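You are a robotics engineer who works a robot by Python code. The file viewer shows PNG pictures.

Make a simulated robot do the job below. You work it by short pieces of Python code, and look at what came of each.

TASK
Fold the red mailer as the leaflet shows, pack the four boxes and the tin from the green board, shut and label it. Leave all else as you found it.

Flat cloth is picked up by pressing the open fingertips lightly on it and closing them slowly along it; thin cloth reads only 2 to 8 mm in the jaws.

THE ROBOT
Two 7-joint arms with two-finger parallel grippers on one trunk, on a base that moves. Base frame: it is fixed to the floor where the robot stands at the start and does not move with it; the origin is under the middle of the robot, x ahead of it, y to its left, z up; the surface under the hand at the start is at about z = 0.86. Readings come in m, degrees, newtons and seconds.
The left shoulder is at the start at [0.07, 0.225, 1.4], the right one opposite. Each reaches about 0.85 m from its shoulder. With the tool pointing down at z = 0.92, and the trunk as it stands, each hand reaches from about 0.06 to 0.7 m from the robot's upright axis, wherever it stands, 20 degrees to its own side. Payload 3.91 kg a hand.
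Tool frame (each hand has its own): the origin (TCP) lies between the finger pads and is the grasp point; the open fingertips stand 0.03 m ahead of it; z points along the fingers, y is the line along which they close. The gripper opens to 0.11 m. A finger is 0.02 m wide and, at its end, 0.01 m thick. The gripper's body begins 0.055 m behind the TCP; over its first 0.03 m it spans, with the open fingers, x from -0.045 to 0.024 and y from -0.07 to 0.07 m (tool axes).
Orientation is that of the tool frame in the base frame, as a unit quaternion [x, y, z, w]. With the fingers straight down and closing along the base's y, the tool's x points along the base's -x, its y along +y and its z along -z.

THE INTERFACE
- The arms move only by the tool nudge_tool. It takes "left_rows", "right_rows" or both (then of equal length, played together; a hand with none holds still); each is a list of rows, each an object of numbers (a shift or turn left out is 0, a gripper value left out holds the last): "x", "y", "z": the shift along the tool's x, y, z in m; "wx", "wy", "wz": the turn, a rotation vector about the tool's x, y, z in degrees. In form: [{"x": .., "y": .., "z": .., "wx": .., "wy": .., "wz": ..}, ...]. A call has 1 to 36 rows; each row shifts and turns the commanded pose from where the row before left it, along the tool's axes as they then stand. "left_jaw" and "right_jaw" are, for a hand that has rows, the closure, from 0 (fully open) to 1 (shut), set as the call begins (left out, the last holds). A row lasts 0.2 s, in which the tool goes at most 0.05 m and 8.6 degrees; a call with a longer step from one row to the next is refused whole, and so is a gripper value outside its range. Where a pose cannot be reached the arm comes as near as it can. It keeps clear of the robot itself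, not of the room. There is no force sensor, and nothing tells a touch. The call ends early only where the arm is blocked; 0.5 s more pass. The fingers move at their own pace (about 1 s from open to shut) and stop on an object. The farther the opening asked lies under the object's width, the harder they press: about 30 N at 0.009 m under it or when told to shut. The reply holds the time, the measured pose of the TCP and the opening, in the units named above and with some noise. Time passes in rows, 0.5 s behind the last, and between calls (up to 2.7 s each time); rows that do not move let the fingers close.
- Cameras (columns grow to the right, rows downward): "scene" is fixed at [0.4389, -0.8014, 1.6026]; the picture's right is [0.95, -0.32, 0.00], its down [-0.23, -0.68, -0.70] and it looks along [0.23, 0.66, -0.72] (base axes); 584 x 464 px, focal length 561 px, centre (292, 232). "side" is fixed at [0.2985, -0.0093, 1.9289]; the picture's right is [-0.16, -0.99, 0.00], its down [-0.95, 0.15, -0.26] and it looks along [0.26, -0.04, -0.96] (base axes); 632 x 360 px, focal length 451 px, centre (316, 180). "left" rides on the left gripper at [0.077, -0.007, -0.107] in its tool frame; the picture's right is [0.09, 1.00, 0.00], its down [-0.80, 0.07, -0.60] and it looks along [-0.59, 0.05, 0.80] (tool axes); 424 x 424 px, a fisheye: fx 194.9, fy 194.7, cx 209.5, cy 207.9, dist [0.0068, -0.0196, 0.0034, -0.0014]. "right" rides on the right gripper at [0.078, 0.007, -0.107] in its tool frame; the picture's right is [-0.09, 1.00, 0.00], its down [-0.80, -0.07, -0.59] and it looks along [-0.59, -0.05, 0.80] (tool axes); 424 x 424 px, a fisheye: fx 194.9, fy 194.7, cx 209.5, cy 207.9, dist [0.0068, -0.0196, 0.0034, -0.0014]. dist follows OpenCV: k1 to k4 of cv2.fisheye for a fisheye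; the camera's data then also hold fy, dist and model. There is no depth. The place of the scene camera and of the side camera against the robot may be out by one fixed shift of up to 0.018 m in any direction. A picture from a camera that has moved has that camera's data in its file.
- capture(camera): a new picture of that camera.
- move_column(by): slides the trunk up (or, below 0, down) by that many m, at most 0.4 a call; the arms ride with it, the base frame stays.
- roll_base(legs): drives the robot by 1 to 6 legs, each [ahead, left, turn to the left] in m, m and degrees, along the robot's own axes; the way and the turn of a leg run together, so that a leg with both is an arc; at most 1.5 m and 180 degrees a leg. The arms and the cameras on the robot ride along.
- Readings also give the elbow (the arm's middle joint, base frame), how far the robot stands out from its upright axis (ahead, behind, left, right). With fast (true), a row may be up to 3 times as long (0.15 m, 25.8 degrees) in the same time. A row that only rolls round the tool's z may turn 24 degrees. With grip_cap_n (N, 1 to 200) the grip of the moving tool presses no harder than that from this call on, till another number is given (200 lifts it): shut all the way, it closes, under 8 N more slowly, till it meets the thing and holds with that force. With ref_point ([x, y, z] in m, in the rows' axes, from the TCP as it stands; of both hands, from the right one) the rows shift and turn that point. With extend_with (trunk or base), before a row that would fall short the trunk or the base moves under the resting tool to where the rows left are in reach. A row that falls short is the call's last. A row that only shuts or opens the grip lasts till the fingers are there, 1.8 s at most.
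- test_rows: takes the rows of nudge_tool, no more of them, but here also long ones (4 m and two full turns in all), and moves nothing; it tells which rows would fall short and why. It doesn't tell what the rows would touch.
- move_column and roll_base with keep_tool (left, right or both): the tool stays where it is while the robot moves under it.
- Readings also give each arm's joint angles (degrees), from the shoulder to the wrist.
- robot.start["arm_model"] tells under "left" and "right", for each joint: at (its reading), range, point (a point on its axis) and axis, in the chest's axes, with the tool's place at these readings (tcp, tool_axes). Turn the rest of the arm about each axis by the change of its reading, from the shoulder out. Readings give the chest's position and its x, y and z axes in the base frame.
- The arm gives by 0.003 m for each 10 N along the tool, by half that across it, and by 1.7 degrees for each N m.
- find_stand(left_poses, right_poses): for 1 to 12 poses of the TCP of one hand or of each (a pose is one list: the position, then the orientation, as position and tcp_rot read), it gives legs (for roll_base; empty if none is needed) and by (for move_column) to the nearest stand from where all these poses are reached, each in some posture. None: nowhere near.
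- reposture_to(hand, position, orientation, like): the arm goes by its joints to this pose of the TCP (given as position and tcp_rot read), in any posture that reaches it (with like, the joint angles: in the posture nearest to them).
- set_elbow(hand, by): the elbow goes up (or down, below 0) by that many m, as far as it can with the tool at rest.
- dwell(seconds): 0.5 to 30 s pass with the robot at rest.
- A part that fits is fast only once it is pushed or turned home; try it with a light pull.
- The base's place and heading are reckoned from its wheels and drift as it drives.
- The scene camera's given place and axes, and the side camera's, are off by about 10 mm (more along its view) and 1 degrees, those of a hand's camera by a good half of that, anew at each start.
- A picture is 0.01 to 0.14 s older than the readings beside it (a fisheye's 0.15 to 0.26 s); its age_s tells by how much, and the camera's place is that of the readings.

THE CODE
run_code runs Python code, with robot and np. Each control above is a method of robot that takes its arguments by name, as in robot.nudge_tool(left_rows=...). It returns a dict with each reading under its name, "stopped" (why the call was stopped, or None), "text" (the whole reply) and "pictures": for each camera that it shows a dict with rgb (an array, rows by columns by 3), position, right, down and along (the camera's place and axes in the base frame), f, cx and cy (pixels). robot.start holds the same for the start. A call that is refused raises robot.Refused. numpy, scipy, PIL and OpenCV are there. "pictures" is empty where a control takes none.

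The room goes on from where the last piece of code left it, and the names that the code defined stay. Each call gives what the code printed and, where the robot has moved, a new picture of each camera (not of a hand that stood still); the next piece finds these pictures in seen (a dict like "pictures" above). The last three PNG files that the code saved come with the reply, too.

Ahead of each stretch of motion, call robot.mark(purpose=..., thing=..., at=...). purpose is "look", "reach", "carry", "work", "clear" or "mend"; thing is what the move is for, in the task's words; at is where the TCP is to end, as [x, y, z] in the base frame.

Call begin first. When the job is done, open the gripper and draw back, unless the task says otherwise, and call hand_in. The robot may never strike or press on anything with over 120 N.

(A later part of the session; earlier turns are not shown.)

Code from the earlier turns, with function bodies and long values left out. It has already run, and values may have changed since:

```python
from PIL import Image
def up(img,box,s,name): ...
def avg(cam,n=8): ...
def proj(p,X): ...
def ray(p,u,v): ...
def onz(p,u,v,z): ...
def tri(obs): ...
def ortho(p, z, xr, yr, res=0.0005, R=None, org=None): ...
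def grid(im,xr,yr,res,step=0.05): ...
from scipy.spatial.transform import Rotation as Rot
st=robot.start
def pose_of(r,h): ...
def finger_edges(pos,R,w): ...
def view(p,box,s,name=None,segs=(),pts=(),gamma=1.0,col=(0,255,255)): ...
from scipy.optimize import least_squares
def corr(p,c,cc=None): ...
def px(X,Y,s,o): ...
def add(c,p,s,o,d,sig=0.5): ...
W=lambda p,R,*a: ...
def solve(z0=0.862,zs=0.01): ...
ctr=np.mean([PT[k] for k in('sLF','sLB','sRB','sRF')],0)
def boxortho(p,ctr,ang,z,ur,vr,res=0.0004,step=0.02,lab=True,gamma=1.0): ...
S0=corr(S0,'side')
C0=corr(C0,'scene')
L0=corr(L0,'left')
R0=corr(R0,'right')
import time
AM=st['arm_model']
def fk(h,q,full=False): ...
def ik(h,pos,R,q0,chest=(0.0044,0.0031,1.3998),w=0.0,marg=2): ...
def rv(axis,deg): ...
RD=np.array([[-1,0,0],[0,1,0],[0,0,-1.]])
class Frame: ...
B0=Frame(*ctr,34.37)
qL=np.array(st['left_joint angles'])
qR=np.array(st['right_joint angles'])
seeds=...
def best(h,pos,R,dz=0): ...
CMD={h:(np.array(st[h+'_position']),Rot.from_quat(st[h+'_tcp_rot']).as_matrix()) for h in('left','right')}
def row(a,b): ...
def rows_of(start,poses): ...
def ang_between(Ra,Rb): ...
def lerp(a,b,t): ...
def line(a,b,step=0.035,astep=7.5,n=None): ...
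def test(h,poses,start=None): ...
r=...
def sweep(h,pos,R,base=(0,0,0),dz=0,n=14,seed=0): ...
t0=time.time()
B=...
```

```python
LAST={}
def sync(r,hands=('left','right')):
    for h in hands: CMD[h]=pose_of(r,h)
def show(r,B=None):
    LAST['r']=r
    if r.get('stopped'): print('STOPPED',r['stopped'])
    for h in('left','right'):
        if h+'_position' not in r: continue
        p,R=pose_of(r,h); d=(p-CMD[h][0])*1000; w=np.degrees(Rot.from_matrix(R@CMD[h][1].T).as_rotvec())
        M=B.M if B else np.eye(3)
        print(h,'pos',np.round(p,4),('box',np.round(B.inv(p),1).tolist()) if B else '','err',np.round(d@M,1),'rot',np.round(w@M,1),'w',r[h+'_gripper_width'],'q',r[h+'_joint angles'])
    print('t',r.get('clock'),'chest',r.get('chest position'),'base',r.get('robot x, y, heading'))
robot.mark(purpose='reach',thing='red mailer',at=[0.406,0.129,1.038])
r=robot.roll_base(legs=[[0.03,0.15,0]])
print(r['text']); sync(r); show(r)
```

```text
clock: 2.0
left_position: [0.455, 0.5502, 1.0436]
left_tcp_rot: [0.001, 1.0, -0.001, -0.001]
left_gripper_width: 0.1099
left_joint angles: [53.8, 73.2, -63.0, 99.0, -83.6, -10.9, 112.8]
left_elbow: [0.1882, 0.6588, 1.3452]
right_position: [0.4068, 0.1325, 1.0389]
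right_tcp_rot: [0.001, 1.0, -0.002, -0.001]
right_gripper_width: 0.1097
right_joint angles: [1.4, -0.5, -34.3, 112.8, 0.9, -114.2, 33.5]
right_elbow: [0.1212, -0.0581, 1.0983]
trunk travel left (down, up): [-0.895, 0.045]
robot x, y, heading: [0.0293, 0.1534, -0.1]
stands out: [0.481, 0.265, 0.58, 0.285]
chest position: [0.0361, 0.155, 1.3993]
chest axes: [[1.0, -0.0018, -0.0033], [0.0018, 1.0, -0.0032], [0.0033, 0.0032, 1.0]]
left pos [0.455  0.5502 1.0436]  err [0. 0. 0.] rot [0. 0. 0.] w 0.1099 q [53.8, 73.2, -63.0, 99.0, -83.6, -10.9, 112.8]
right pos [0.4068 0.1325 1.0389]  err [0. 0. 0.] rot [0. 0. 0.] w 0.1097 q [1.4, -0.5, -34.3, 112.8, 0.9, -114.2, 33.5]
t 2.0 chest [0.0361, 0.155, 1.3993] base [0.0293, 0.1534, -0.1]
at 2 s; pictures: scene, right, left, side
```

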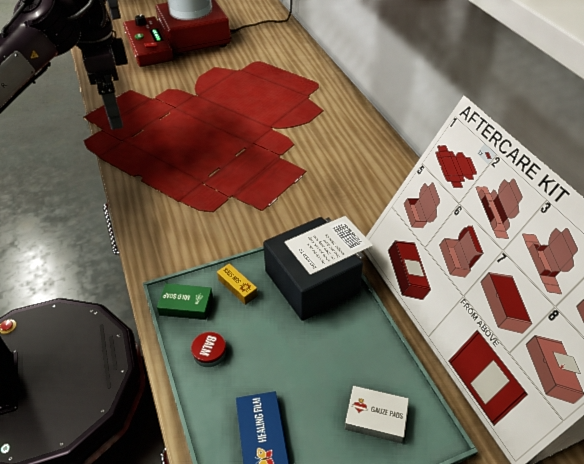

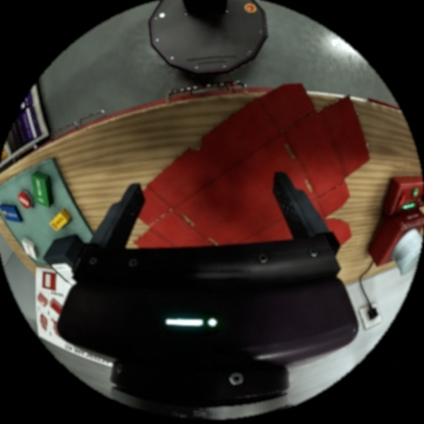

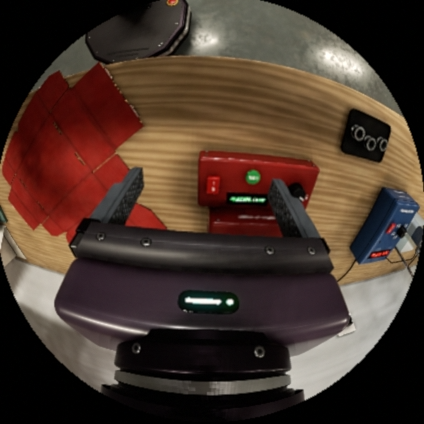

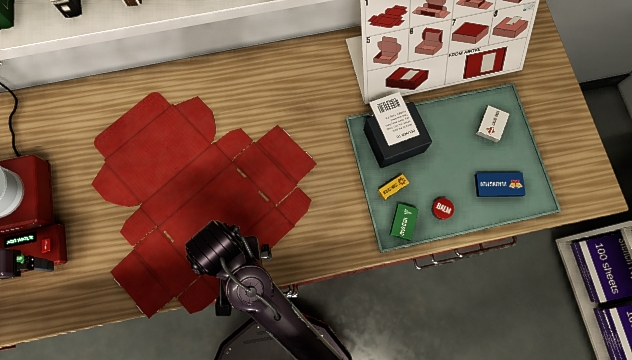

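```python
for c in('left','right'):
    ps=np.array([robot.capture(camera=c)['pictures'][c]['position'] for _ in range(6)]); print(c,ps.mean(0),ps.std(0))
# articulated model of the mailer, mm, box frame
def T4(R=np.eye(3),t=(0,0,0)):
    M=np.eye(4);M[:3,:3]=R;M[:3,3]=t;return M
def hinge(pt,axis,deg):
    R=rv(axis,deg); pt=np.array(pt,float); return T4(R,pt-R@pt)
def mir(P,s): return [(s*a,b) for a,b in P]
def mailer(A):
    g=lambda k:A.get(k,0.)
    P={}; I=np.eye(4)
    P['base']=(I,[(-118,-76),(118,-76),(118,76),(-118,76)])
    F=hinge((0,-76,0),(-1,0,0),g('front')); Bk=hinge((0,76,0),(1,0,0),g('back')); Ld=Bk@hinge((0,145,0),(1,0,0),g('lid')); Tk=Ld@hinge((0,295,0),(1,0,0),g('tuck'))
    P['front']=(F,[(-114.5,-76),(114.5,-76),(114.5,-143),(10,-143),(0,-133),(-10,-143),(-114.5,-143)])
    P['back']=(Bk,[(-114.5,76),(114.5,76),(114.5,145),(-114.5,145)])
    P['lid']=(Ld,[(-107.5,145),(107.5,145),(107.5,295),(-107.5,295)])
    P['tuck']=(Tk,[(-102,295),(102,295),(102,341),(97,352),(86,357),(-86,357),(-97,352),(-102,341)])
    for s,n in((-1,'L'),(1,'R')):
        ax=(0,-s,0)
        P['eF'+n]=(F@hinge((s*114.5,0,0),ax,g('eF'+n)),mir([(114.5,-79.5),(187,-79.5),(187,-126.5),(162,-139),(114.5,-142)],s))
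        P['eB'+n]=(Bk@hinge((s*114.5,0,0),ax,g('eB'+n)),mir([(114.5,80.5),(187,80.5),(187,127.5),(162,140),(114.5,143)],s))
        P['d'+n]=(Ld@hinge((s*107.5,0,0),ax,g('d'+n)),mir([(107.5,149),(116,149),(134,161),(152,187),(165.5,212),(165.5,268),(107.5,289)],s))
        O=hinge((s*118,0,0),ax,g('o'+n)); Rr=O@hinge((s*186.5,0,0),ax,g('r'+n)); In=Rr@hinge((s*193,0,0),ax,g('i'+n))
        P['o'+n]=(O,mir([(118,-77),(186.5,-77),(186.5,77),(118,77)],s))
        P['r'+n]=(Rr,mir([(186.5,-73),(193,-73),(193,73),(186.5,73)],s))
        P['i'+n]=(In,mir([(193,-73),(258.5,-70.5),(258.5,-53),(262,-52),(262,-29),(258.5,-28),(258.5,28),(262,29),(262,52),(258.5,53),(258.5,70.5),(193,73)],s))
        for t in(-1,1): P['slot%s%d'%(n,t)]=(I,mir([(109.5,t*25),(114.5,t*25),(114.5,t*57),(109.5,t*57)],s))
    return {k:np.array([(M@[a,b,0,1])[:3] for a,b in poly]) for k,(M,poly) in P.items()}
def msegs(B,A={},only=None):
    out=[]
    for k,poly in mailer(A).items():
        if only and k not in only: continue
        w=[B.p(*q) for q in poly]; out+=[(w[i],w[(i+1)%len(w)]) for i in range(len(w))]
    return out
def pic(c,n=3): return corr(avg(c,n),c)
L1=pic('left');R1=pic('right');S1=pic('side');C1=pic('scene')
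view(L1,(0,40,220,260),5,'a.png',msegs(B0),gamma=0.7)
view(R1,(110,60,400,270),5,'b.png',msegs(B0),gamma=0.7)
view(C1,(60,0,340,225),5,'c.png',msegs(B0)+finger_edges(*CMD['right'],0.11),gamma=0.7);
```

```text
left [0.3774 0.5435 1.1513] [0. 0. 0.]
right [0.3308 0.1394 1.1468] [0. 0. 0.]
at 2 s; pictures: a.png, b.png, c.png
```

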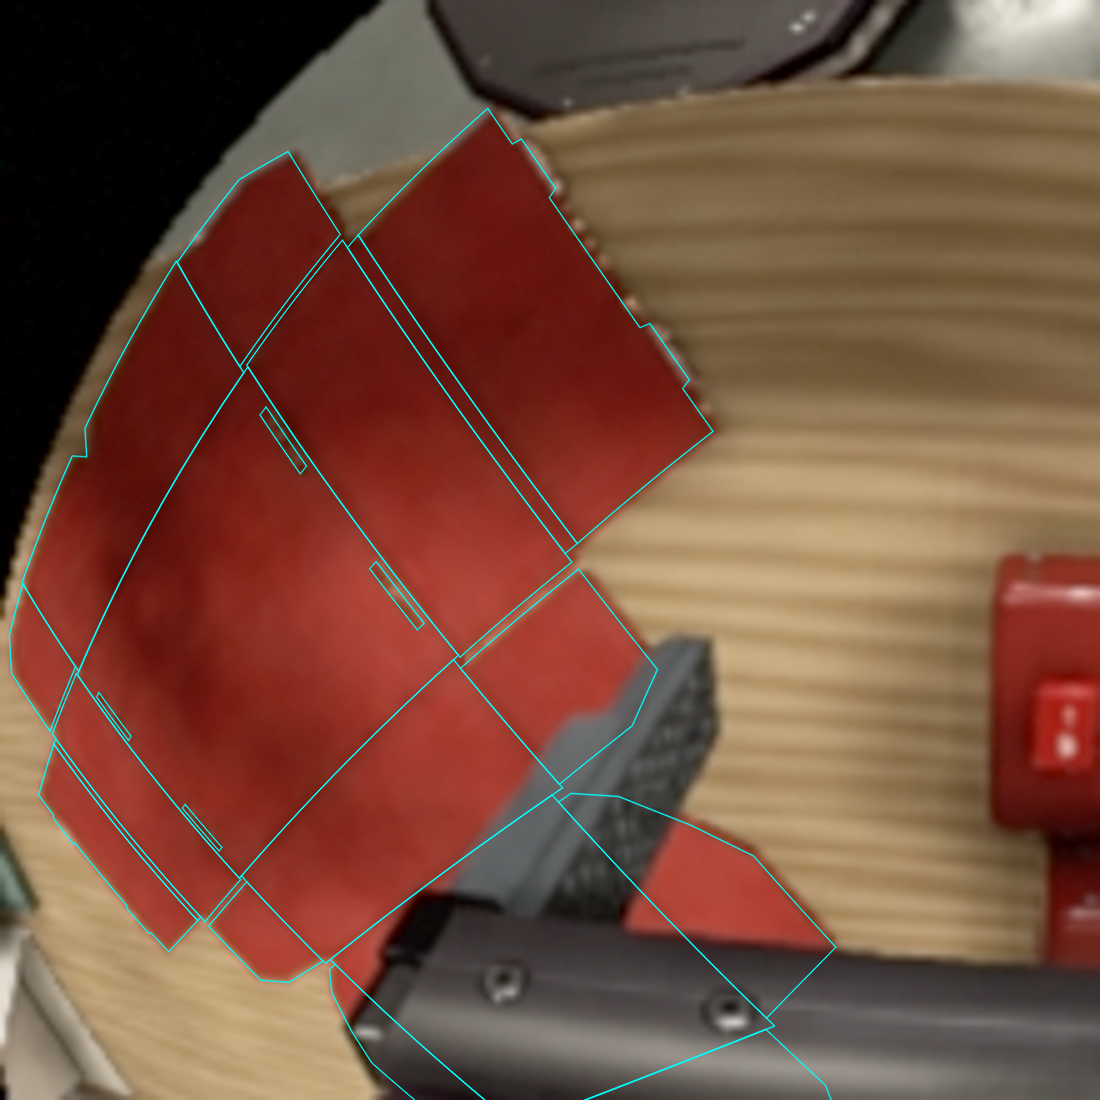

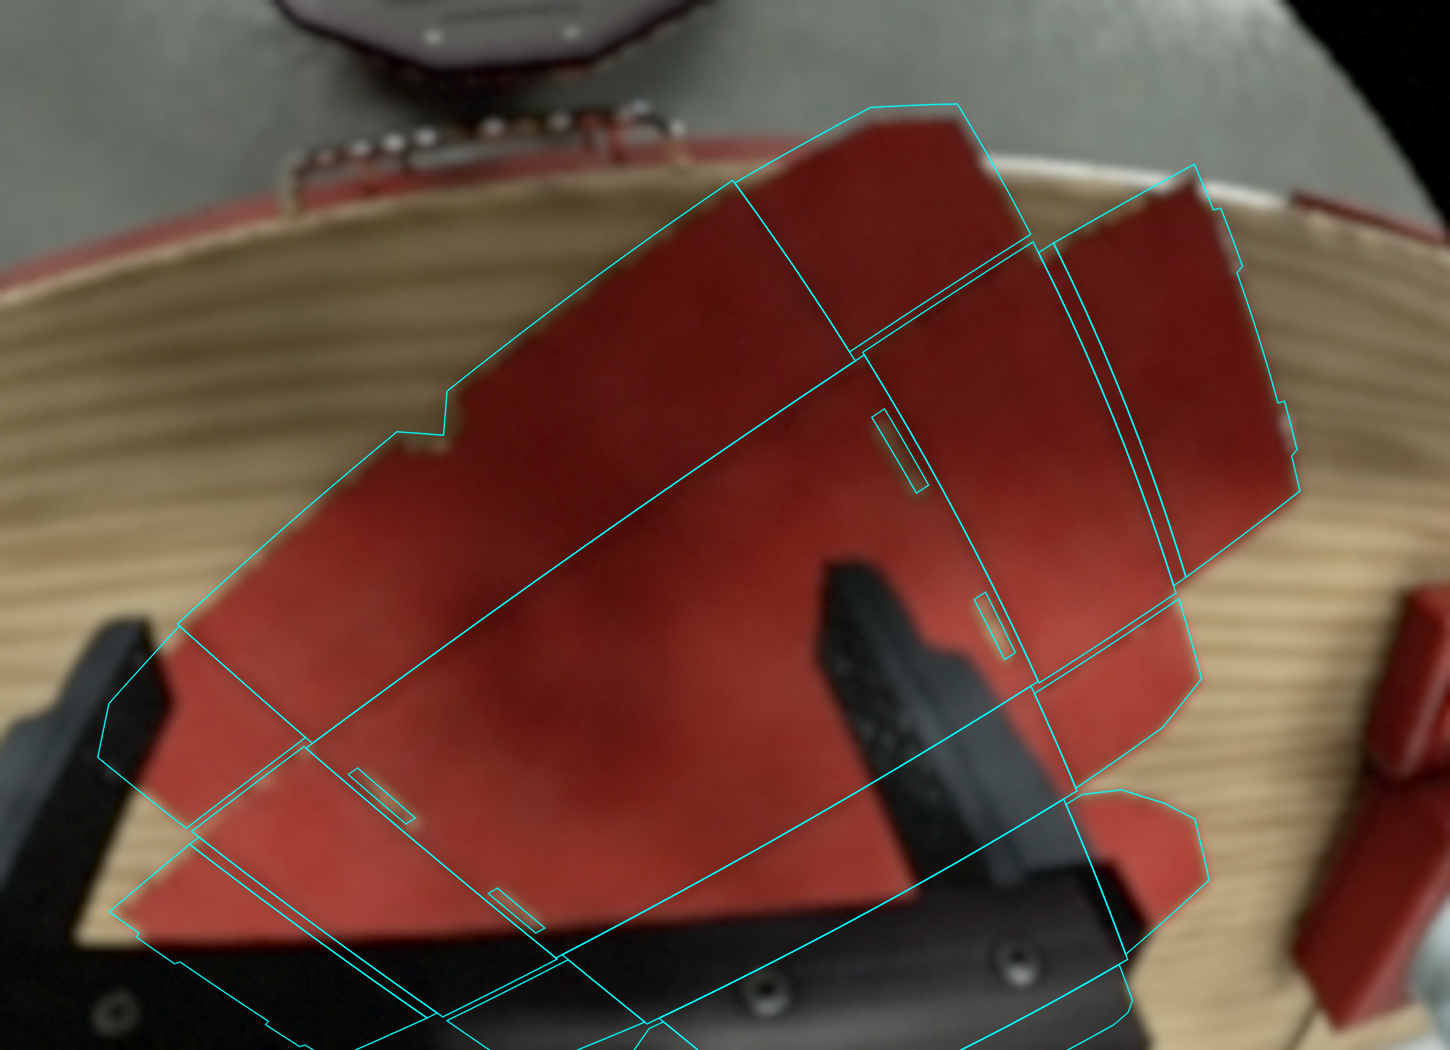

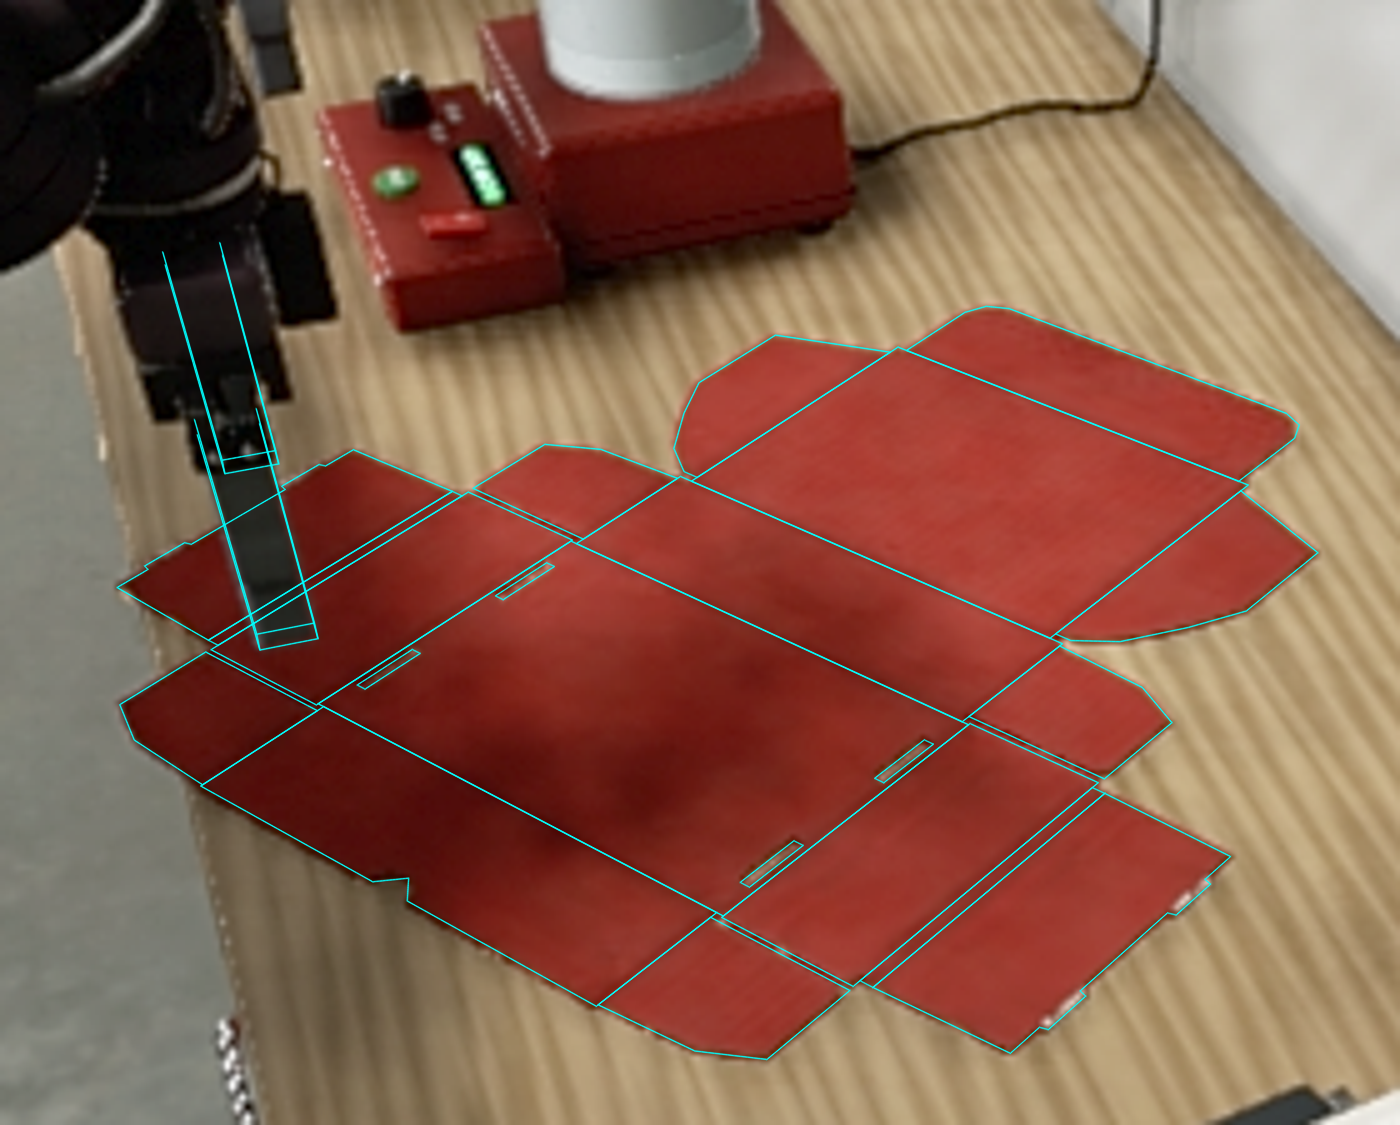

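```python
def gboxes(w):
    w=w*500; b=[]
    for s in(1,-1):
        b.append(('tip',(-10,10),sorted((s*w,s*(w+9))),(5,30))); b.append(('fing',(-10,10),sorted((s*w,s*(w+14))),(-55,5)))
    b+=[('body',(-25,24),(-70,70),(-85,-55)),('box',(-48,-20),(-35,35),(-140,-80)),('upper',(-30,30),(-62,62),(-130,-85)),('wrist',(-48,48),(-48,48),(-240,-130)),('cam',(62,108),(-27,27),(-140,-92))]
    return b
def gsegs(pose,w):
    out=[]
    for n,X,Y,Z in gboxes(w):
        c={(i,j,k):pose[0]+pose[1]@np.array([X[i],Y[j],Z[k]])/1000 for i in(0,1) for j in(0,1) for k in(0,1)}
        for a in c:
            for d in range(3):
                if a[d]==0: b=list(a);b[d]=1;out.append((c[a],c[tuple(b)]))
    return out
a=view(C0,(0,0,160,210),5,None,gsegs(pose_of(st,'right'),0.11),gamma=0.45)
b=view(C0,(0,0,160,210),5,None,[],gamma=0.45)
Image.fromarray(np.hstack([a,b])).save('a.png')
a=view(S0,(0,200,380,345),4,None,gsegs(pose_of(st,'right'),0.11)+gsegs(pose_of(st,'left'),0.11),gamma=0.5)
Image.fromarray(a).save('b.png')
MOUNT={'left':[],'right':[]}
def addmount(r,h,p):
    raw=p.get('raw',p); pos,R=pose_of(r,h); M=np.stack([raw['right'],raw['down'],raw['along']],1)
    MOUNT[h].append((R.T@(raw['position']-pos),Rot.from_matrix(R.T@M)))
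addmount(st,'left',L0);addmount(st,'right',R0);addmount(LAST['r'],'left',L1);addmount(LAST['r'],'right',R1)
for h in MOUNT:
    for t,R in MOUNT[h]: print(h,np.round(t,4),np.round(R.as_matrix().T,4).tolist())
```

```text
left [ 0.0779 -0.0059 -0.1059] [[0.0874, 0.9962, 0.0007], [-0.8006, 0.0706, -0.595], [-0.5928, 0.0514, 0.8037]]
left [ 0.0778 -0.0071 -0.1075] [[0.0883, 0.9961, 0.0029], [-0.8017, 0.0728, -0.5933], [-0.5912, 0.0501, 0.8049]]
right [ 0.0781  0.0072 -0.1079] [[-0.0877, 0.9961, -0.0008], [-0.8005, -0.0709, -0.5952], [-0.5929, -0.0516, 0.8036]]
right [ 0.0762  0.0063 -0.1078] [[-0.0872, 0.9962, -0.0001], [-0.8013, -0.0702, -0.5942], [-0.5919, -0.0518, 0.8043]]
at 2 s; pictures: a.png, b.png
```

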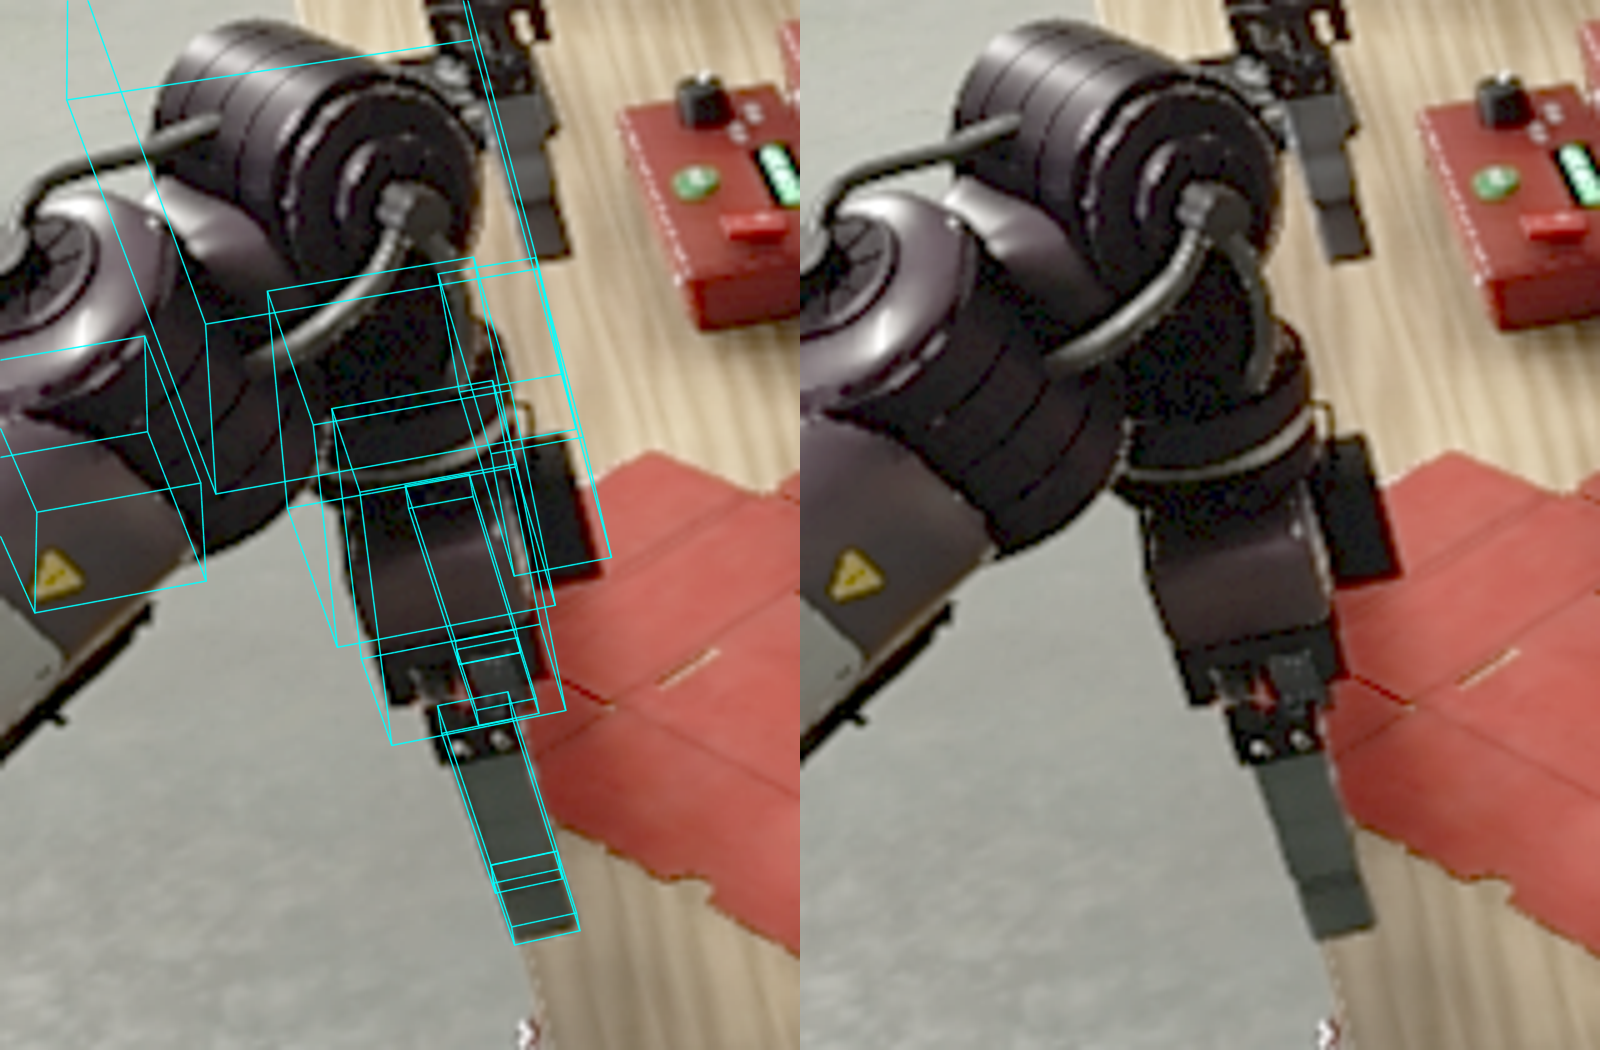

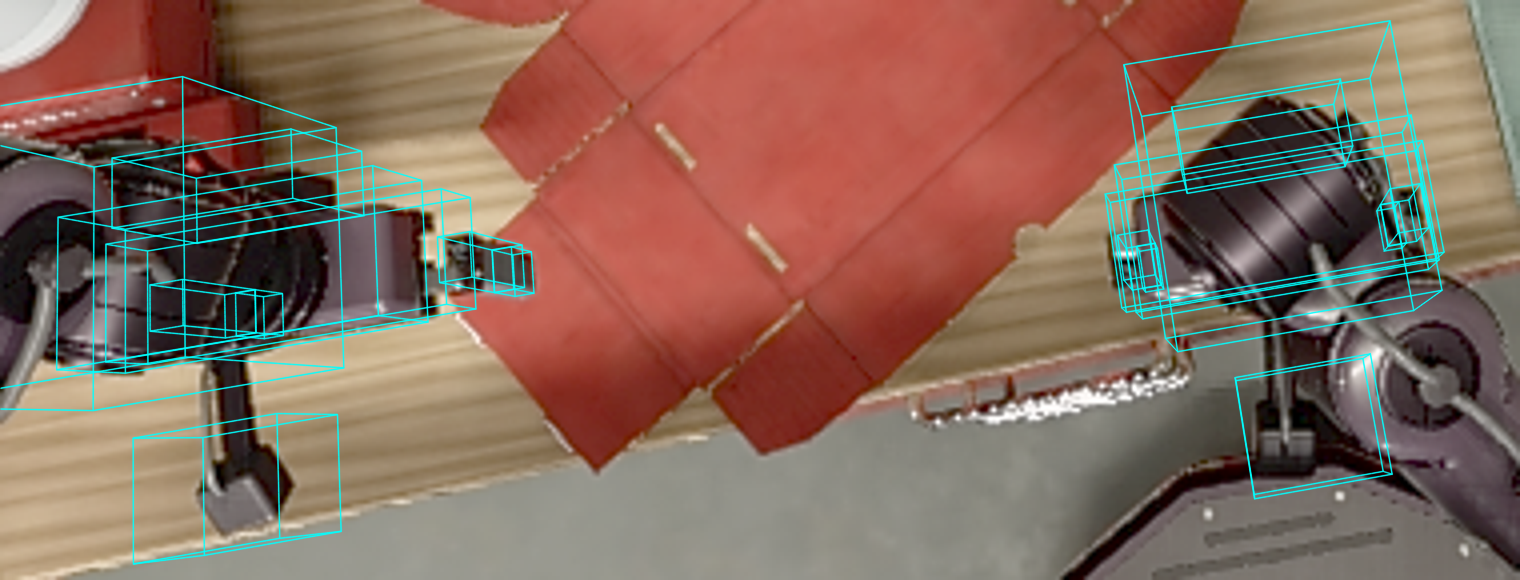

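```python
def gboxes(w):
    w=w*500; b=[]
    for s in(1,-1):
        b.append(('tip',(-10,10),sorted((s*w,s*(w+9))),(8,30))); b.append(('fing',(-10,10),sorted((s*w,s*(w+14))),(-45,8))); b.append(('carr',(-14,14),sorted((s*w,s*(w+15))),(-65,-45)))
    b+=[('body',(-24,24),(-62,62),(-110,-55)),('box',(-46,-20),(-28,28),(-115,-78)),('wrist',(-40,40),(-42,42),(-150,-108)),('wrist2',(-50,50),(-50,50),(-235,-150)),('cam',(66,106),(-22,22),(-138,-98)),('brk',(24,70),(-14,14),(-130,-108))]
    return b
def mount(h):
    t=np.mean([m[0] for m in MOUNT[h]],0); R=Rot.concatenate([m[1] for m in MOUNT[h]]).mean().as_matrix()
    return t,R
def campose(h):
    raw=robot.capture(camera=h)['pictures'][h]; M=np.stack([raw['right'],raw['down'],raw['along']],1); U,_,Vt=np.linalg.svd(M); M=U@Vt
    return raw,M
def true_pose(h,r=None):
    raw,M=campose(h)
    if r is not None: addmount(r,h,raw)
    t,Rm=mount(h); R=M@Rm.T
    return raw['position']-R@t,R
TP={}
def show(r,B=None,resync=()):
    LAST['r']=r
    if r.get('stopped'): print('STOPPED',r['stopped'])
    for h in('left','right'):
        if h+'_position' not in r: continue
        p,R=TP[h]=true_pose(h,r); d=(p-CMD[h][0])*1000; w=np.degrees(Rot.from_matrix(R@CMD[h][1].T).as_rotvec())
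        M=B.M if B else np.eye(3)
        print(h,'pos',np.round(p,4),('box',np.round(B.inv(p),1).tolist()) if B else '','err',np.round(d@M,1),'rot',np.round(w@M,1),'w',r[h+'_gripper_width'],'q',r[h+'_joint angles'])
        if h in resync: CMD[h]=(p,R)
    print('t',r.get('clock'),'chest',r.get('chest position'),'base',r.get('robot x, y, heading'))
robot.mark(purpose='reach',thing='red mailer',at=[0.407,0.133,0.959])
r=robot.move_column(by=-0.08)
show(r,resync=('left','right'))
print(r['left_position'],r['right_position'])
```

```text
left pos [0.4543 0.5493 0.9659]  err [ -0.7  -0.9 -77.7] rot [ 0.1 -0.   0. ] w 0.1099 q [53.7, 73.3, -63.2, 99.1, -83.3, -11.0, 112.8]
right pos [0.4076 0.1305 0.9594]  err [  0.8  -2.  -79.5] rot [0.1 0.  0. ] w 0.1097 q [1.4, -0.4, -34.4, 112.6, 1.1, -114.0, 33.3]
t 3.6 chest [0.0346, 0.1533, 1.3215] base [0.0292, 0.1534, -0.1]
[0.4543, 0.5493, 0.9659] [0.4072, 0.131, 0.9601]
at 4 s; pictures: scene, right, left, side
```

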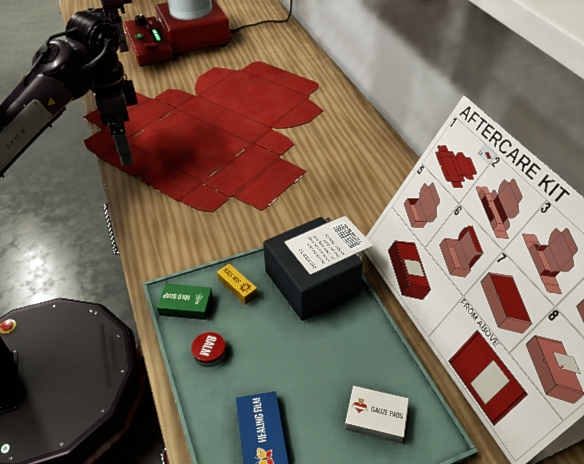

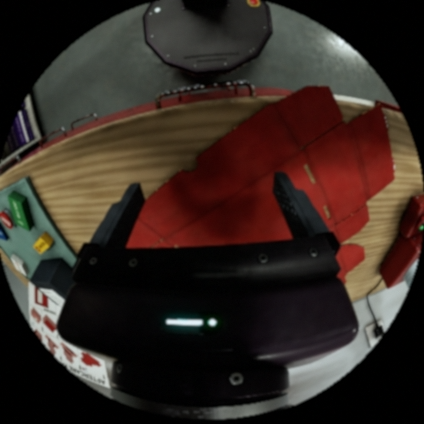

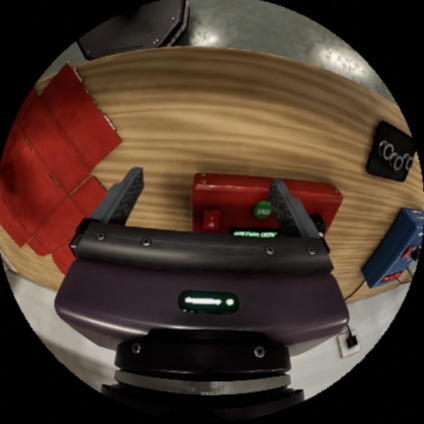

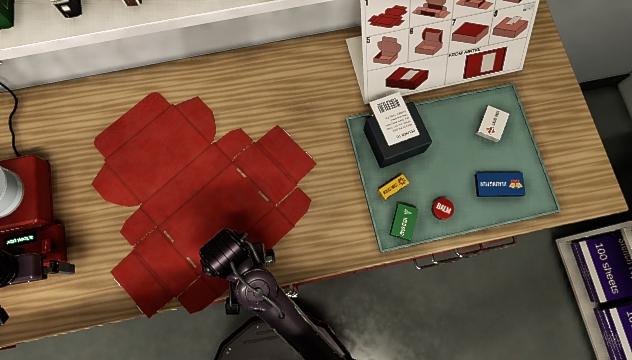

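```python
def at(P,R,off=(0,0,30)): return (np.array(P)-R@np.array(off,float)/1000,R)
def pdist(a,b): return max(np.linalg.norm(b[0]-a[0]),ang_between(a[1],b[1])/8.0*0.045)
def flow(start,wps,acc=0.45):
    """wps: (pose, speed m/s, blend m). returns poses at 0.2 s"""
    P=[start]+[w[0] for w in wps]; dense=[start];sp=[wps[0][1]]; cur=start
    for i,w in enumerate(wps):
        a,b=P[i],P[i+1]; bl=w[2] if len(w)>2 and i<len(wps)-1 else 0; d=max(pdist(a,b),1e-9)
        if bl>0:
            c=P[i+2]; d2=max(pdist(b,c),1e-9); e=lerp(a,b,1-min(bl/d,0.5)); f=lerp(b,c,min(bl/d2,0.5))
        else: e=b
        n=max(1,int(pdist(cur,e)/0.002))
        for k in range(n): dense.append(lerp(cur,e,(k+1)/n)); sp.append(w[1])
        cur=e
        if bl>0:
            for k in range(12):
                t=(k+1)/12; dense.append(lerp(lerp(e,b,t),lerp(b,f,t),t)); sp.append(w[1]+(wps[i+1][1]-w[1])*t)
            cur=f
    ds=np.array([pdist(dense[i],dense[i+1]) for i in range(len(dense)-1)])+1e-9; v=np.minimum(np.array(sp),0.225); v[0]=min(v[0],0.04); v[-1]=min(v[-1],0.03)
    for i in range(1,len(v)): v[i]=min(v[i],np.sqrt(v[i-1]**2+2*acc*ds[i-1]))
    for i in range(len(v)-2,-1,-1): v[i]=min(v[i],np.sqrt(v[i+1]**2+2*acc*ds[i]))
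    t=np.r_[0,np.cumsum(ds/((v[1:]+v[:-1])/2))]; n=max(1,int(np.ceil(t[-1]/0.2))); out=[]
    for k in range(1,n+1):
        tt=t[-1]*k/n; i=min(np.searchsorted(t,tt,'right')-1,len(ds)-1); out.append(lerp(dense[i],dense[i+1],min(1,(tt-t[i])/(t[i+1]-t[i]))))
    return out
def pad(L,R):
    if L and R:
        n=max(len(L),len(R)); L=L+[L[-1]]*(n-len(L)); R=R+[R[-1]]*(n-len(R))
    return L,R
def dry(L=None,R=None):
    L,R=pad(L,R); kw={}
    for h,P in(('left',L),('right',R)):
        if P:
            if len(P)>36: P=[P[int(round(i))] for i in np.linspace(0,len(P)-1,36)]
            kw[h+'_rows']=rows_of(CMD[h],P)
    return robot.test_rows(**kw)['text']
def go(L=None,R=None,lj=None,rj=None,B=None,quiet=False,**kw):
    L,R=pad(L,R); n=len(L or R)
    for i in range(0,n,36):
        k=dict(kw)
        for h,P,j in(('left',L,lj),('right',R,rj)):
            if P:
                k[h+'_rows']=rows_of(CMD[h],P[i:i+36])
                if j is not None: k[h+'_jaw']=j
        r=robot.nudge_tool(**k)
        for h,P in(('left',L),('right',R)):
            if P: CMD[h]=P[i:i+36][-1]
        if r.get('stopped'): print(r['text']); break
    LAST['r']=r
    if not quiet: show(r,B)
    return r
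def hold_pose(B,z,u=42,v=0,tv=20): return at(B.p(u,v,z),B.R(0,0,tv),(10,0,30))
Pr=flow(CMD['right'],[(hold_pose(B0,25),0.2,0.02),(hold_pose(B0,6),0.08),(hold_pose(B0,-2.5),0.02)])
B1=Frame(0.452,0.155,2.6)
Pd=[hold_pose(Frame(*(B0.o[:2]+(B1.o[:2]-B0.o[:2])*t),B0.ang+(B1.ang-B0.ang)*t),-2.5) for t in np.linspace(0.1,1,10)]
print(len(Pr),dry(R=Pr+Pd))
robot.mark(purpose='reach',thing='red mailer',at=Pr[-1][0].tolist())
r=go(R=Pr,B=B0)
print(r['text'])
```

```text
10 every row is in reach
left pos [0.4539 0.5489 0.9661] ('box', [-342.2, 136.3, 105.9]) err [ 0.2 -0.5  0.2] rot [ 0. -0. -0.] w 0.1099 q [53.9, 73.2, -63.2, 98.9, -83.5, -10.9, 112.7]
right pos [0.555  0.1552 0.8934] ('box', [39.8, -2.6, 33.2]) err [-2.2 -1.7  4.1] rot [ 0.4  0.  -0.1] w 0.1097 q [12.5, -4.9, -21.2, 86.3, -23.3, -78.8, 11.0]
t 6.2 chest [0.0331, 0.1536, 1.3205] base [0.0292, 0.1534, -0.1]
clock: 6.2
left_position: [0.454, 0.5488, 0.9661]
left_tcp_rot: [0.001, 1.0, 0.0, -0.001]
left_gripper_width: 0.1099
left_joint angles: [53.9, 73.2, -63.2, 98.9, -83.5, -10.9, 112.7]
left_elbow: [0.1893, 0.6579, 1.2658]
right_position: [0.5543, 0.1551, 0.8941]
right_tcp_rot: [-0.29, 0.94, 0.053, 0.169]
right_gripper_width: 0.1097
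right_joint angles: [12.5, -4.9, -21.2, 86.3, -23.3, -78.8, 11.0]
right_elbow: [0.1841, -0.0424, 1.0314]
right joints allow a turn about the tool's z of: [40.0, -310.0]
trunk travel left (down, up): [-0.815, 0.125]
robot x, y, heading: [0.0292, 0.1534, -0.1]
stands out: [0.577, 0.265, 0.578, 0.283]
chest position: [0.0331, 0.1536, 1.3205]
chest axes: [[1.0, -0.0022, -0.0015], [0.0022, 1.0, -0.0014], [0.0015, 0.0014, 1.0]]
at 6 s; pictures: scene, right, side
```

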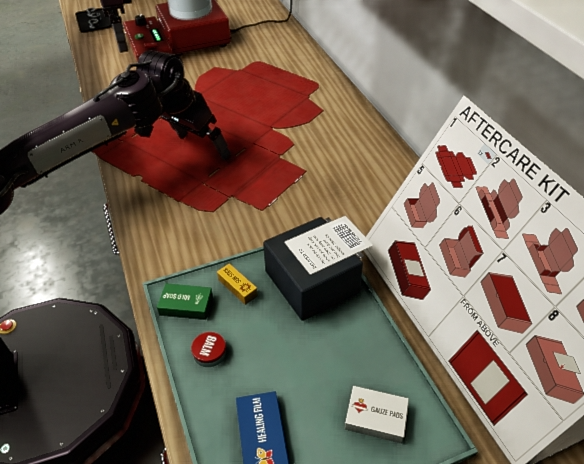

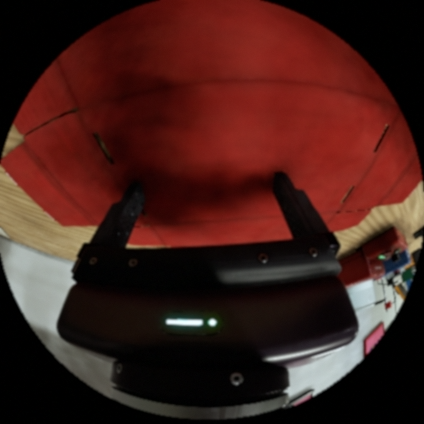

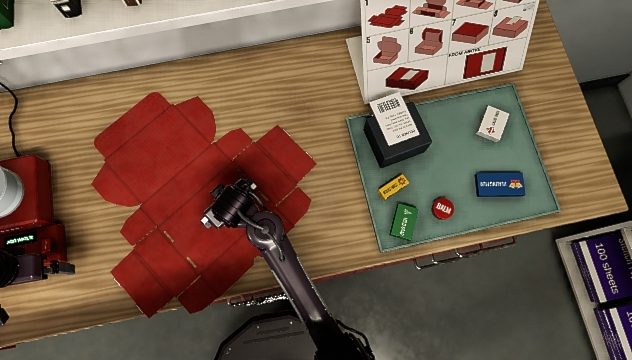

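```python
ZB=0.8618
B0=Frame(*ctr,34.37,ZB); B1=Frame(0.452,0.155,2.6,ZB)
s=lambda t:0.5-0.5*np.cos(np.pi*t)
Pd=[hold_pose(Frame(*(B0.o[:2]+(B1.o[:2]-B0.o[:2])*s(t)),B0.ang+(B1.ang-B0.ang)*s(t),ZB),-3.2) for t in np.linspace(0.1,1,10)]
robot.mark(purpose='carry',thing='red mailer',at=Pd[-1][0].tolist())
r=go(R=Pd,B=B1)
S2=pic('side'); view(S2,(70,70,350,340),4.5,'a.png',msegs(B1),gamma=0.7);
```

```text
left pos [0.4563 0.5493 0.9657] ('box', [-393.7, 22.2, 103.9]) err [ 0.2  2.  -0.2] rot [-0.  -0.  -0.1] w 0.1099 q [53.9, 73.2, -63.1, 98.9, -83.5, -10.9, 112.7]
right pos [0.4536 0.1134 0.8954] ('box', [41.6, -0.3, 33.6]) err [-0.4  0.6  5.2] rot [0.8 0.  0.6] w 0.1096 q [2.8, 16.1, -43.0, 109.3, 2.0, -84.4, 40.4]
t 8.5 chest [0.0341, 0.1538, 1.3201] base [0.0292, 0.1534, -0.1]
at 9 s; pictures: scene, right, side, a.png
```

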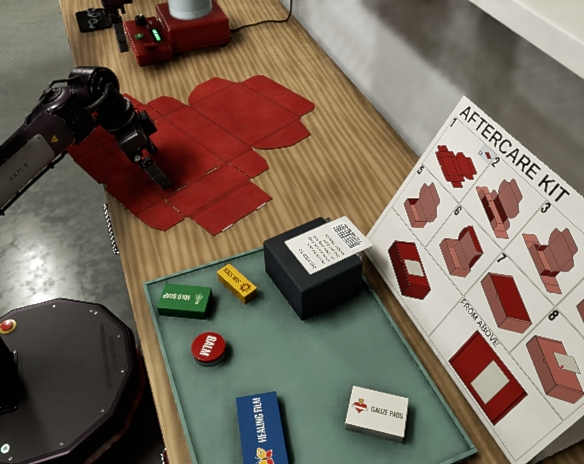

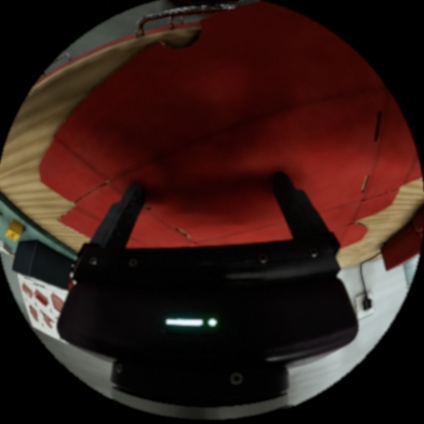

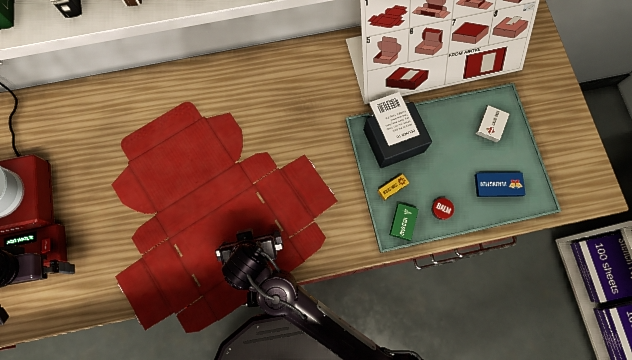

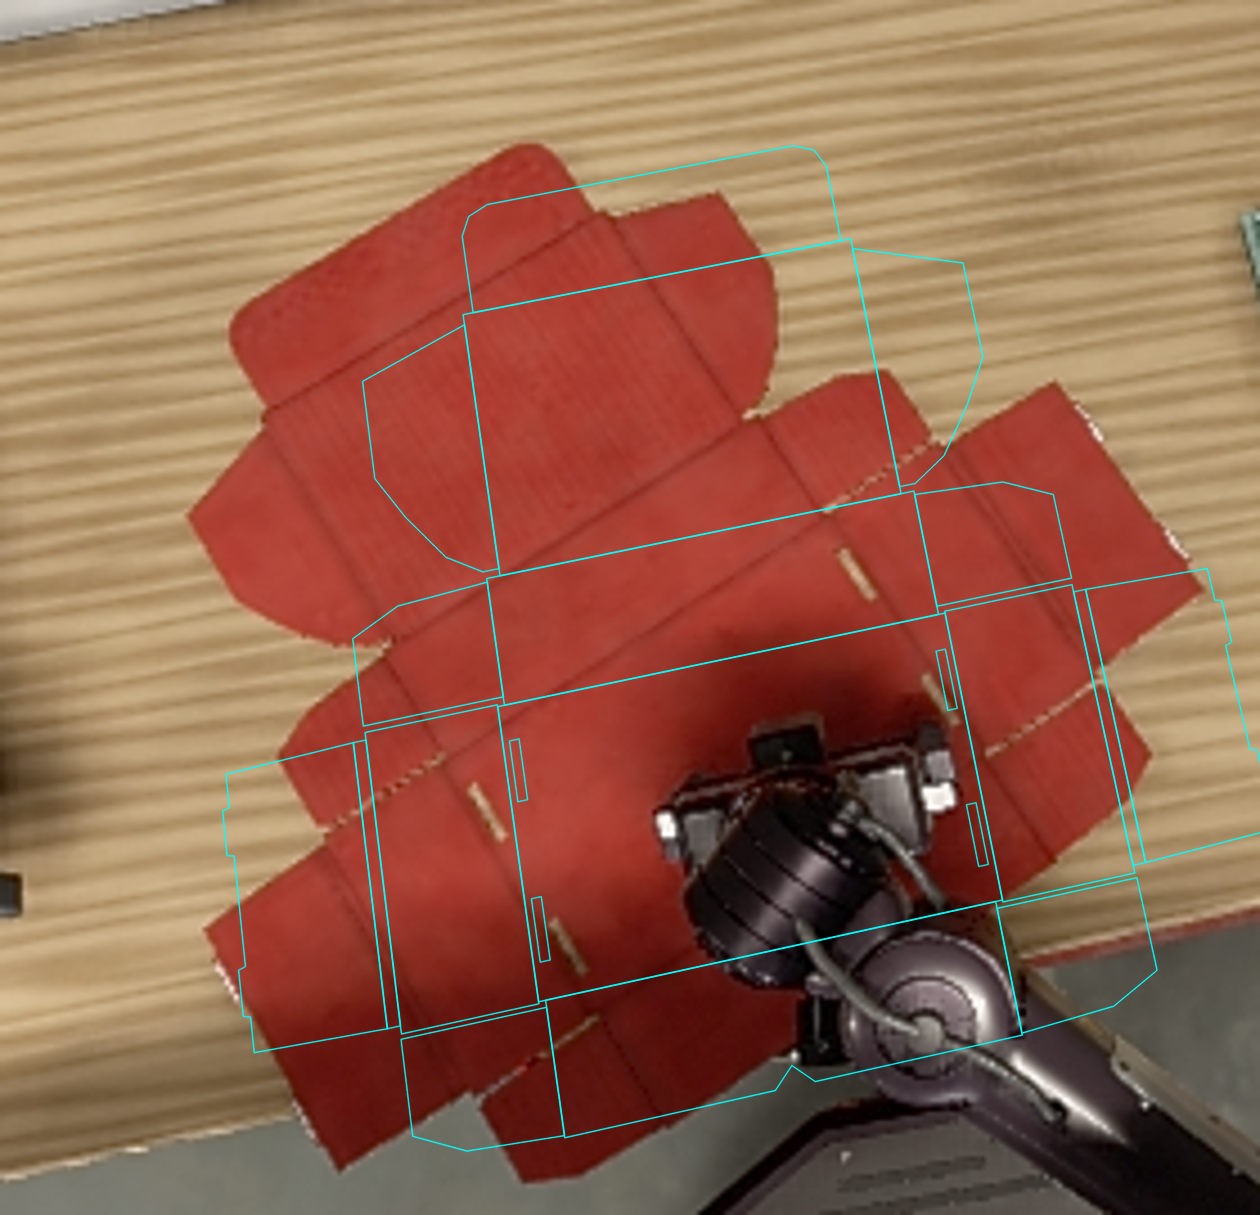

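```python
print(r['text'])
def redness(p):
    a=p['rgb'].astype(float)+3; return np.clip((a[...,0]-a[...,1])/(a[...,0]+a[...,1]),0,1).astype(np.float32)
def samp(img,uv): 
    from scipy.ndimage import map_coordinates
    return map_coordinates(img,[uv[...,1],uv[...,0]],order=1,mode='nearest')
def outline_pts(A,only=None,step=8):
    out=[]
    for k,poly in mailer(A).items():
        if k.startswith('slot') or (only and k not in only): continue
        for i in range(len(poly)):
            a,b=poly[i],poly[(i+1)%len(poly)]; 
            out.append((k,i,np.linalg.norm(b-a)))
    return [(k,i,t) for k,i,l in out if l>9 for t in (np.arange(max(1,int(l/step)))+0.5)/max(1,int(l/step))]
def fit(pics,B,A={},free=(),fitB=True,rng=(8,4,2.5),only=None,verbose=True,zoff=-0.8):
    A=dict(A); S=outline_pts(A,only)
    def pts(x):
        Bx=Frame(x[0]/1000,x[1]/1000,x[2],B.o[2]); Ax=dict(A); Ax.update({k:x[3+i] for i,k in enumerate(free)}); M=mailer(Ax)
        a=np.array([M[k][i] for k,i,t in S]); b=np.array([M[k][(i+1)%len(M[k])] for k,i,t in S]); t=np.array([s[2] for s in S])[:,None]; c=np.array([M[k].mean(0) for k,i,t in S])
        W=lambda q:Bx.o+(q+[0,0,zoff])@Bx.M.T/1000
        return W(a+(b-a)*t),W(a+(b-a)*(t+0.02)),W(c),Bx,Ax
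    x=np.r_[B.o[0]*1000,B.o[1]*1000,B.ang,[A.get(k,0.) for k in free]]; x0=x.copy()
    for rr in rng:
        X,X2,Cc,_,_=pts(x); data=[]
        for p in pics:
            red=redness(p); lum=p['rgb'][...,1].astype(np.float32); uv=proj(p,X); tg=proj(p,X2)-uv; tg/=np.linalg.norm(tg,axis=1)[:,None]+1e-9; n=np.stack([tg[:,1],-tg[:,0]],1)
            n*=np.sign(((uv-proj(p,Cc))*n).sum(1))[:,None]
            ts=np.arange(-rr-2.5,rr+2.51,0.25); G=uv[:,None]+n[:,None]*ts[None,:,None]; pr=samp(red,G); pl=samp(lum,G)
            ok=[];tgt=[]
            for j in range(len(uv)):
                if not(3<uv[j,0]<red.shape[1]-3 and 3<uv[j,1]<red.shape[0]-3): continue
                g=pr[j,:-16]-pr[j,16:]; m=np.argmax(g)
                if g[m]<0.25 or pr[j,m]<0.45 or pl[j,m+16]<pl[j,m]+12: continue
                seg=pl[j,m:m+17]; mid=(seg[0]+seg[-1])/2; c=np.where((seg[:-1]<mid)&(seg[1:]>=mid))[0]
                if len(c)!=1: continue
                c=c[0]; tt=ts[m+c]+0.25*(mid-seg[c])/(seg[c+1]-seg[c]); ok.append(j); tgt.append(uv[j]+n[j]*tt)
            if ok: data.append((p,np.array(ok),np.array(tgt),n[ok]))
        def f(x):
            X=pts(x)[0]; res=[((proj(p,X[ok])-tg)*n).sum(1) for p,ok,tg,n in data]
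            return np.concatenate(res+[(x-x0)[:3]*(0.01 if fitB else 100),(x-x0)[3:]*0.01])
        sol=least_squares(f,x,loss='cauchy',f_scale=0.7); x=sol.x
    _,_,_,Bx,Ax=pts(x)
    if verbose: print('fit',np.round(x[:3],2),{k:round(Ax[k],1) for k in free},'n',[len(d[1]) for d in data],'med',round(np.median(np.abs(sol.fun)),2))
    return Bx,Ax
a=onz(S2,*px(487,812,4.5,(70,70)),ZB);b=onz(S2,*px(857,573,4.5,(70,70)),ZB); u=(b-a)/np.linalg.norm(b-a); ang=np.degrees(np.arctan2(u[0],-u[1])); c=(a+b)/2-0.041*np.array([-u[1],u[0],0])
C2=pic('scene'); R2=pic('right')
B2=Frame(c[0],c[1],ang,ZB); print(c,ang)
for ps in([S2],[C2],[R2],[S2,C2]): B2f,_=fit(ps,B2)
B2=B2f
p,R=TP['right']
for y in(-59,59): print(np.round(B2.inv(p+R@np.array([10,y,30])/1000),1))
view(S2,(70,70,350,340),4.5,'a.png',msegs(B2),gamma=0.7);view(R2,(0,0,424,300),3.5,'b.png',msegs(B2),gamma=0.5);
```

```text
clock: 8.5
left_position: [0.4555, 0.5499, 0.9665]
left_tcp_rot: [0.001, 1.0, 0.0, -0.001]
left_gripper_width: 0.1099
left_joint angles: [53.9, 73.2, -63.1, 98.9, -83.5, -10.9, 112.7]
left_elbow: [0.1893, 0.6579, 1.2658]
right_position: [0.4525, 0.1135, 0.8956]
right_tcp_rot: [-0.028, 0.983, 0.005, 0.18]
right_gripper_width: 0.1096
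right_joint angles: [2.8, 16.1, -43.0, 109.3, 2.0, -84.4, 40.4]
right_elbow: [0.1273, -0.1422, 1.0262]
right joints allow a turn about the tool's z of: [200.0, -360.0]
trunk travel left (down, up): [-0.815, 0.125]
robot x, y, heading: [0.0292, 0.1534, -0.1]
stands out: [0.48, 0.265, 0.578, 0.365]
chest position: [0.0341, 0.1538, 1.3201]
chest axes: [[1.0, -0.002, -0.0028], [0.002, 1.0, -0.0018], [0.0028, 0.0018, 1.0]]
[0.47822397 0.16757644 0.8618    ] 24.639015857246537
fit [478.58 167.73  24.72] {} n [271] med 0.22
fit [478.14 164.95  24.77] {} n [228] med 0.35
fit [480.84 167.29  24.5 ] {} n [94] med 0.46
fit [478.32 167.23  24.71] {} n [274, 220] med 0.32
[ 93.9 -65.4   2. ]
[-15.9 -22.    2. ]
at 9 s; pictures: a.png, b.png
```

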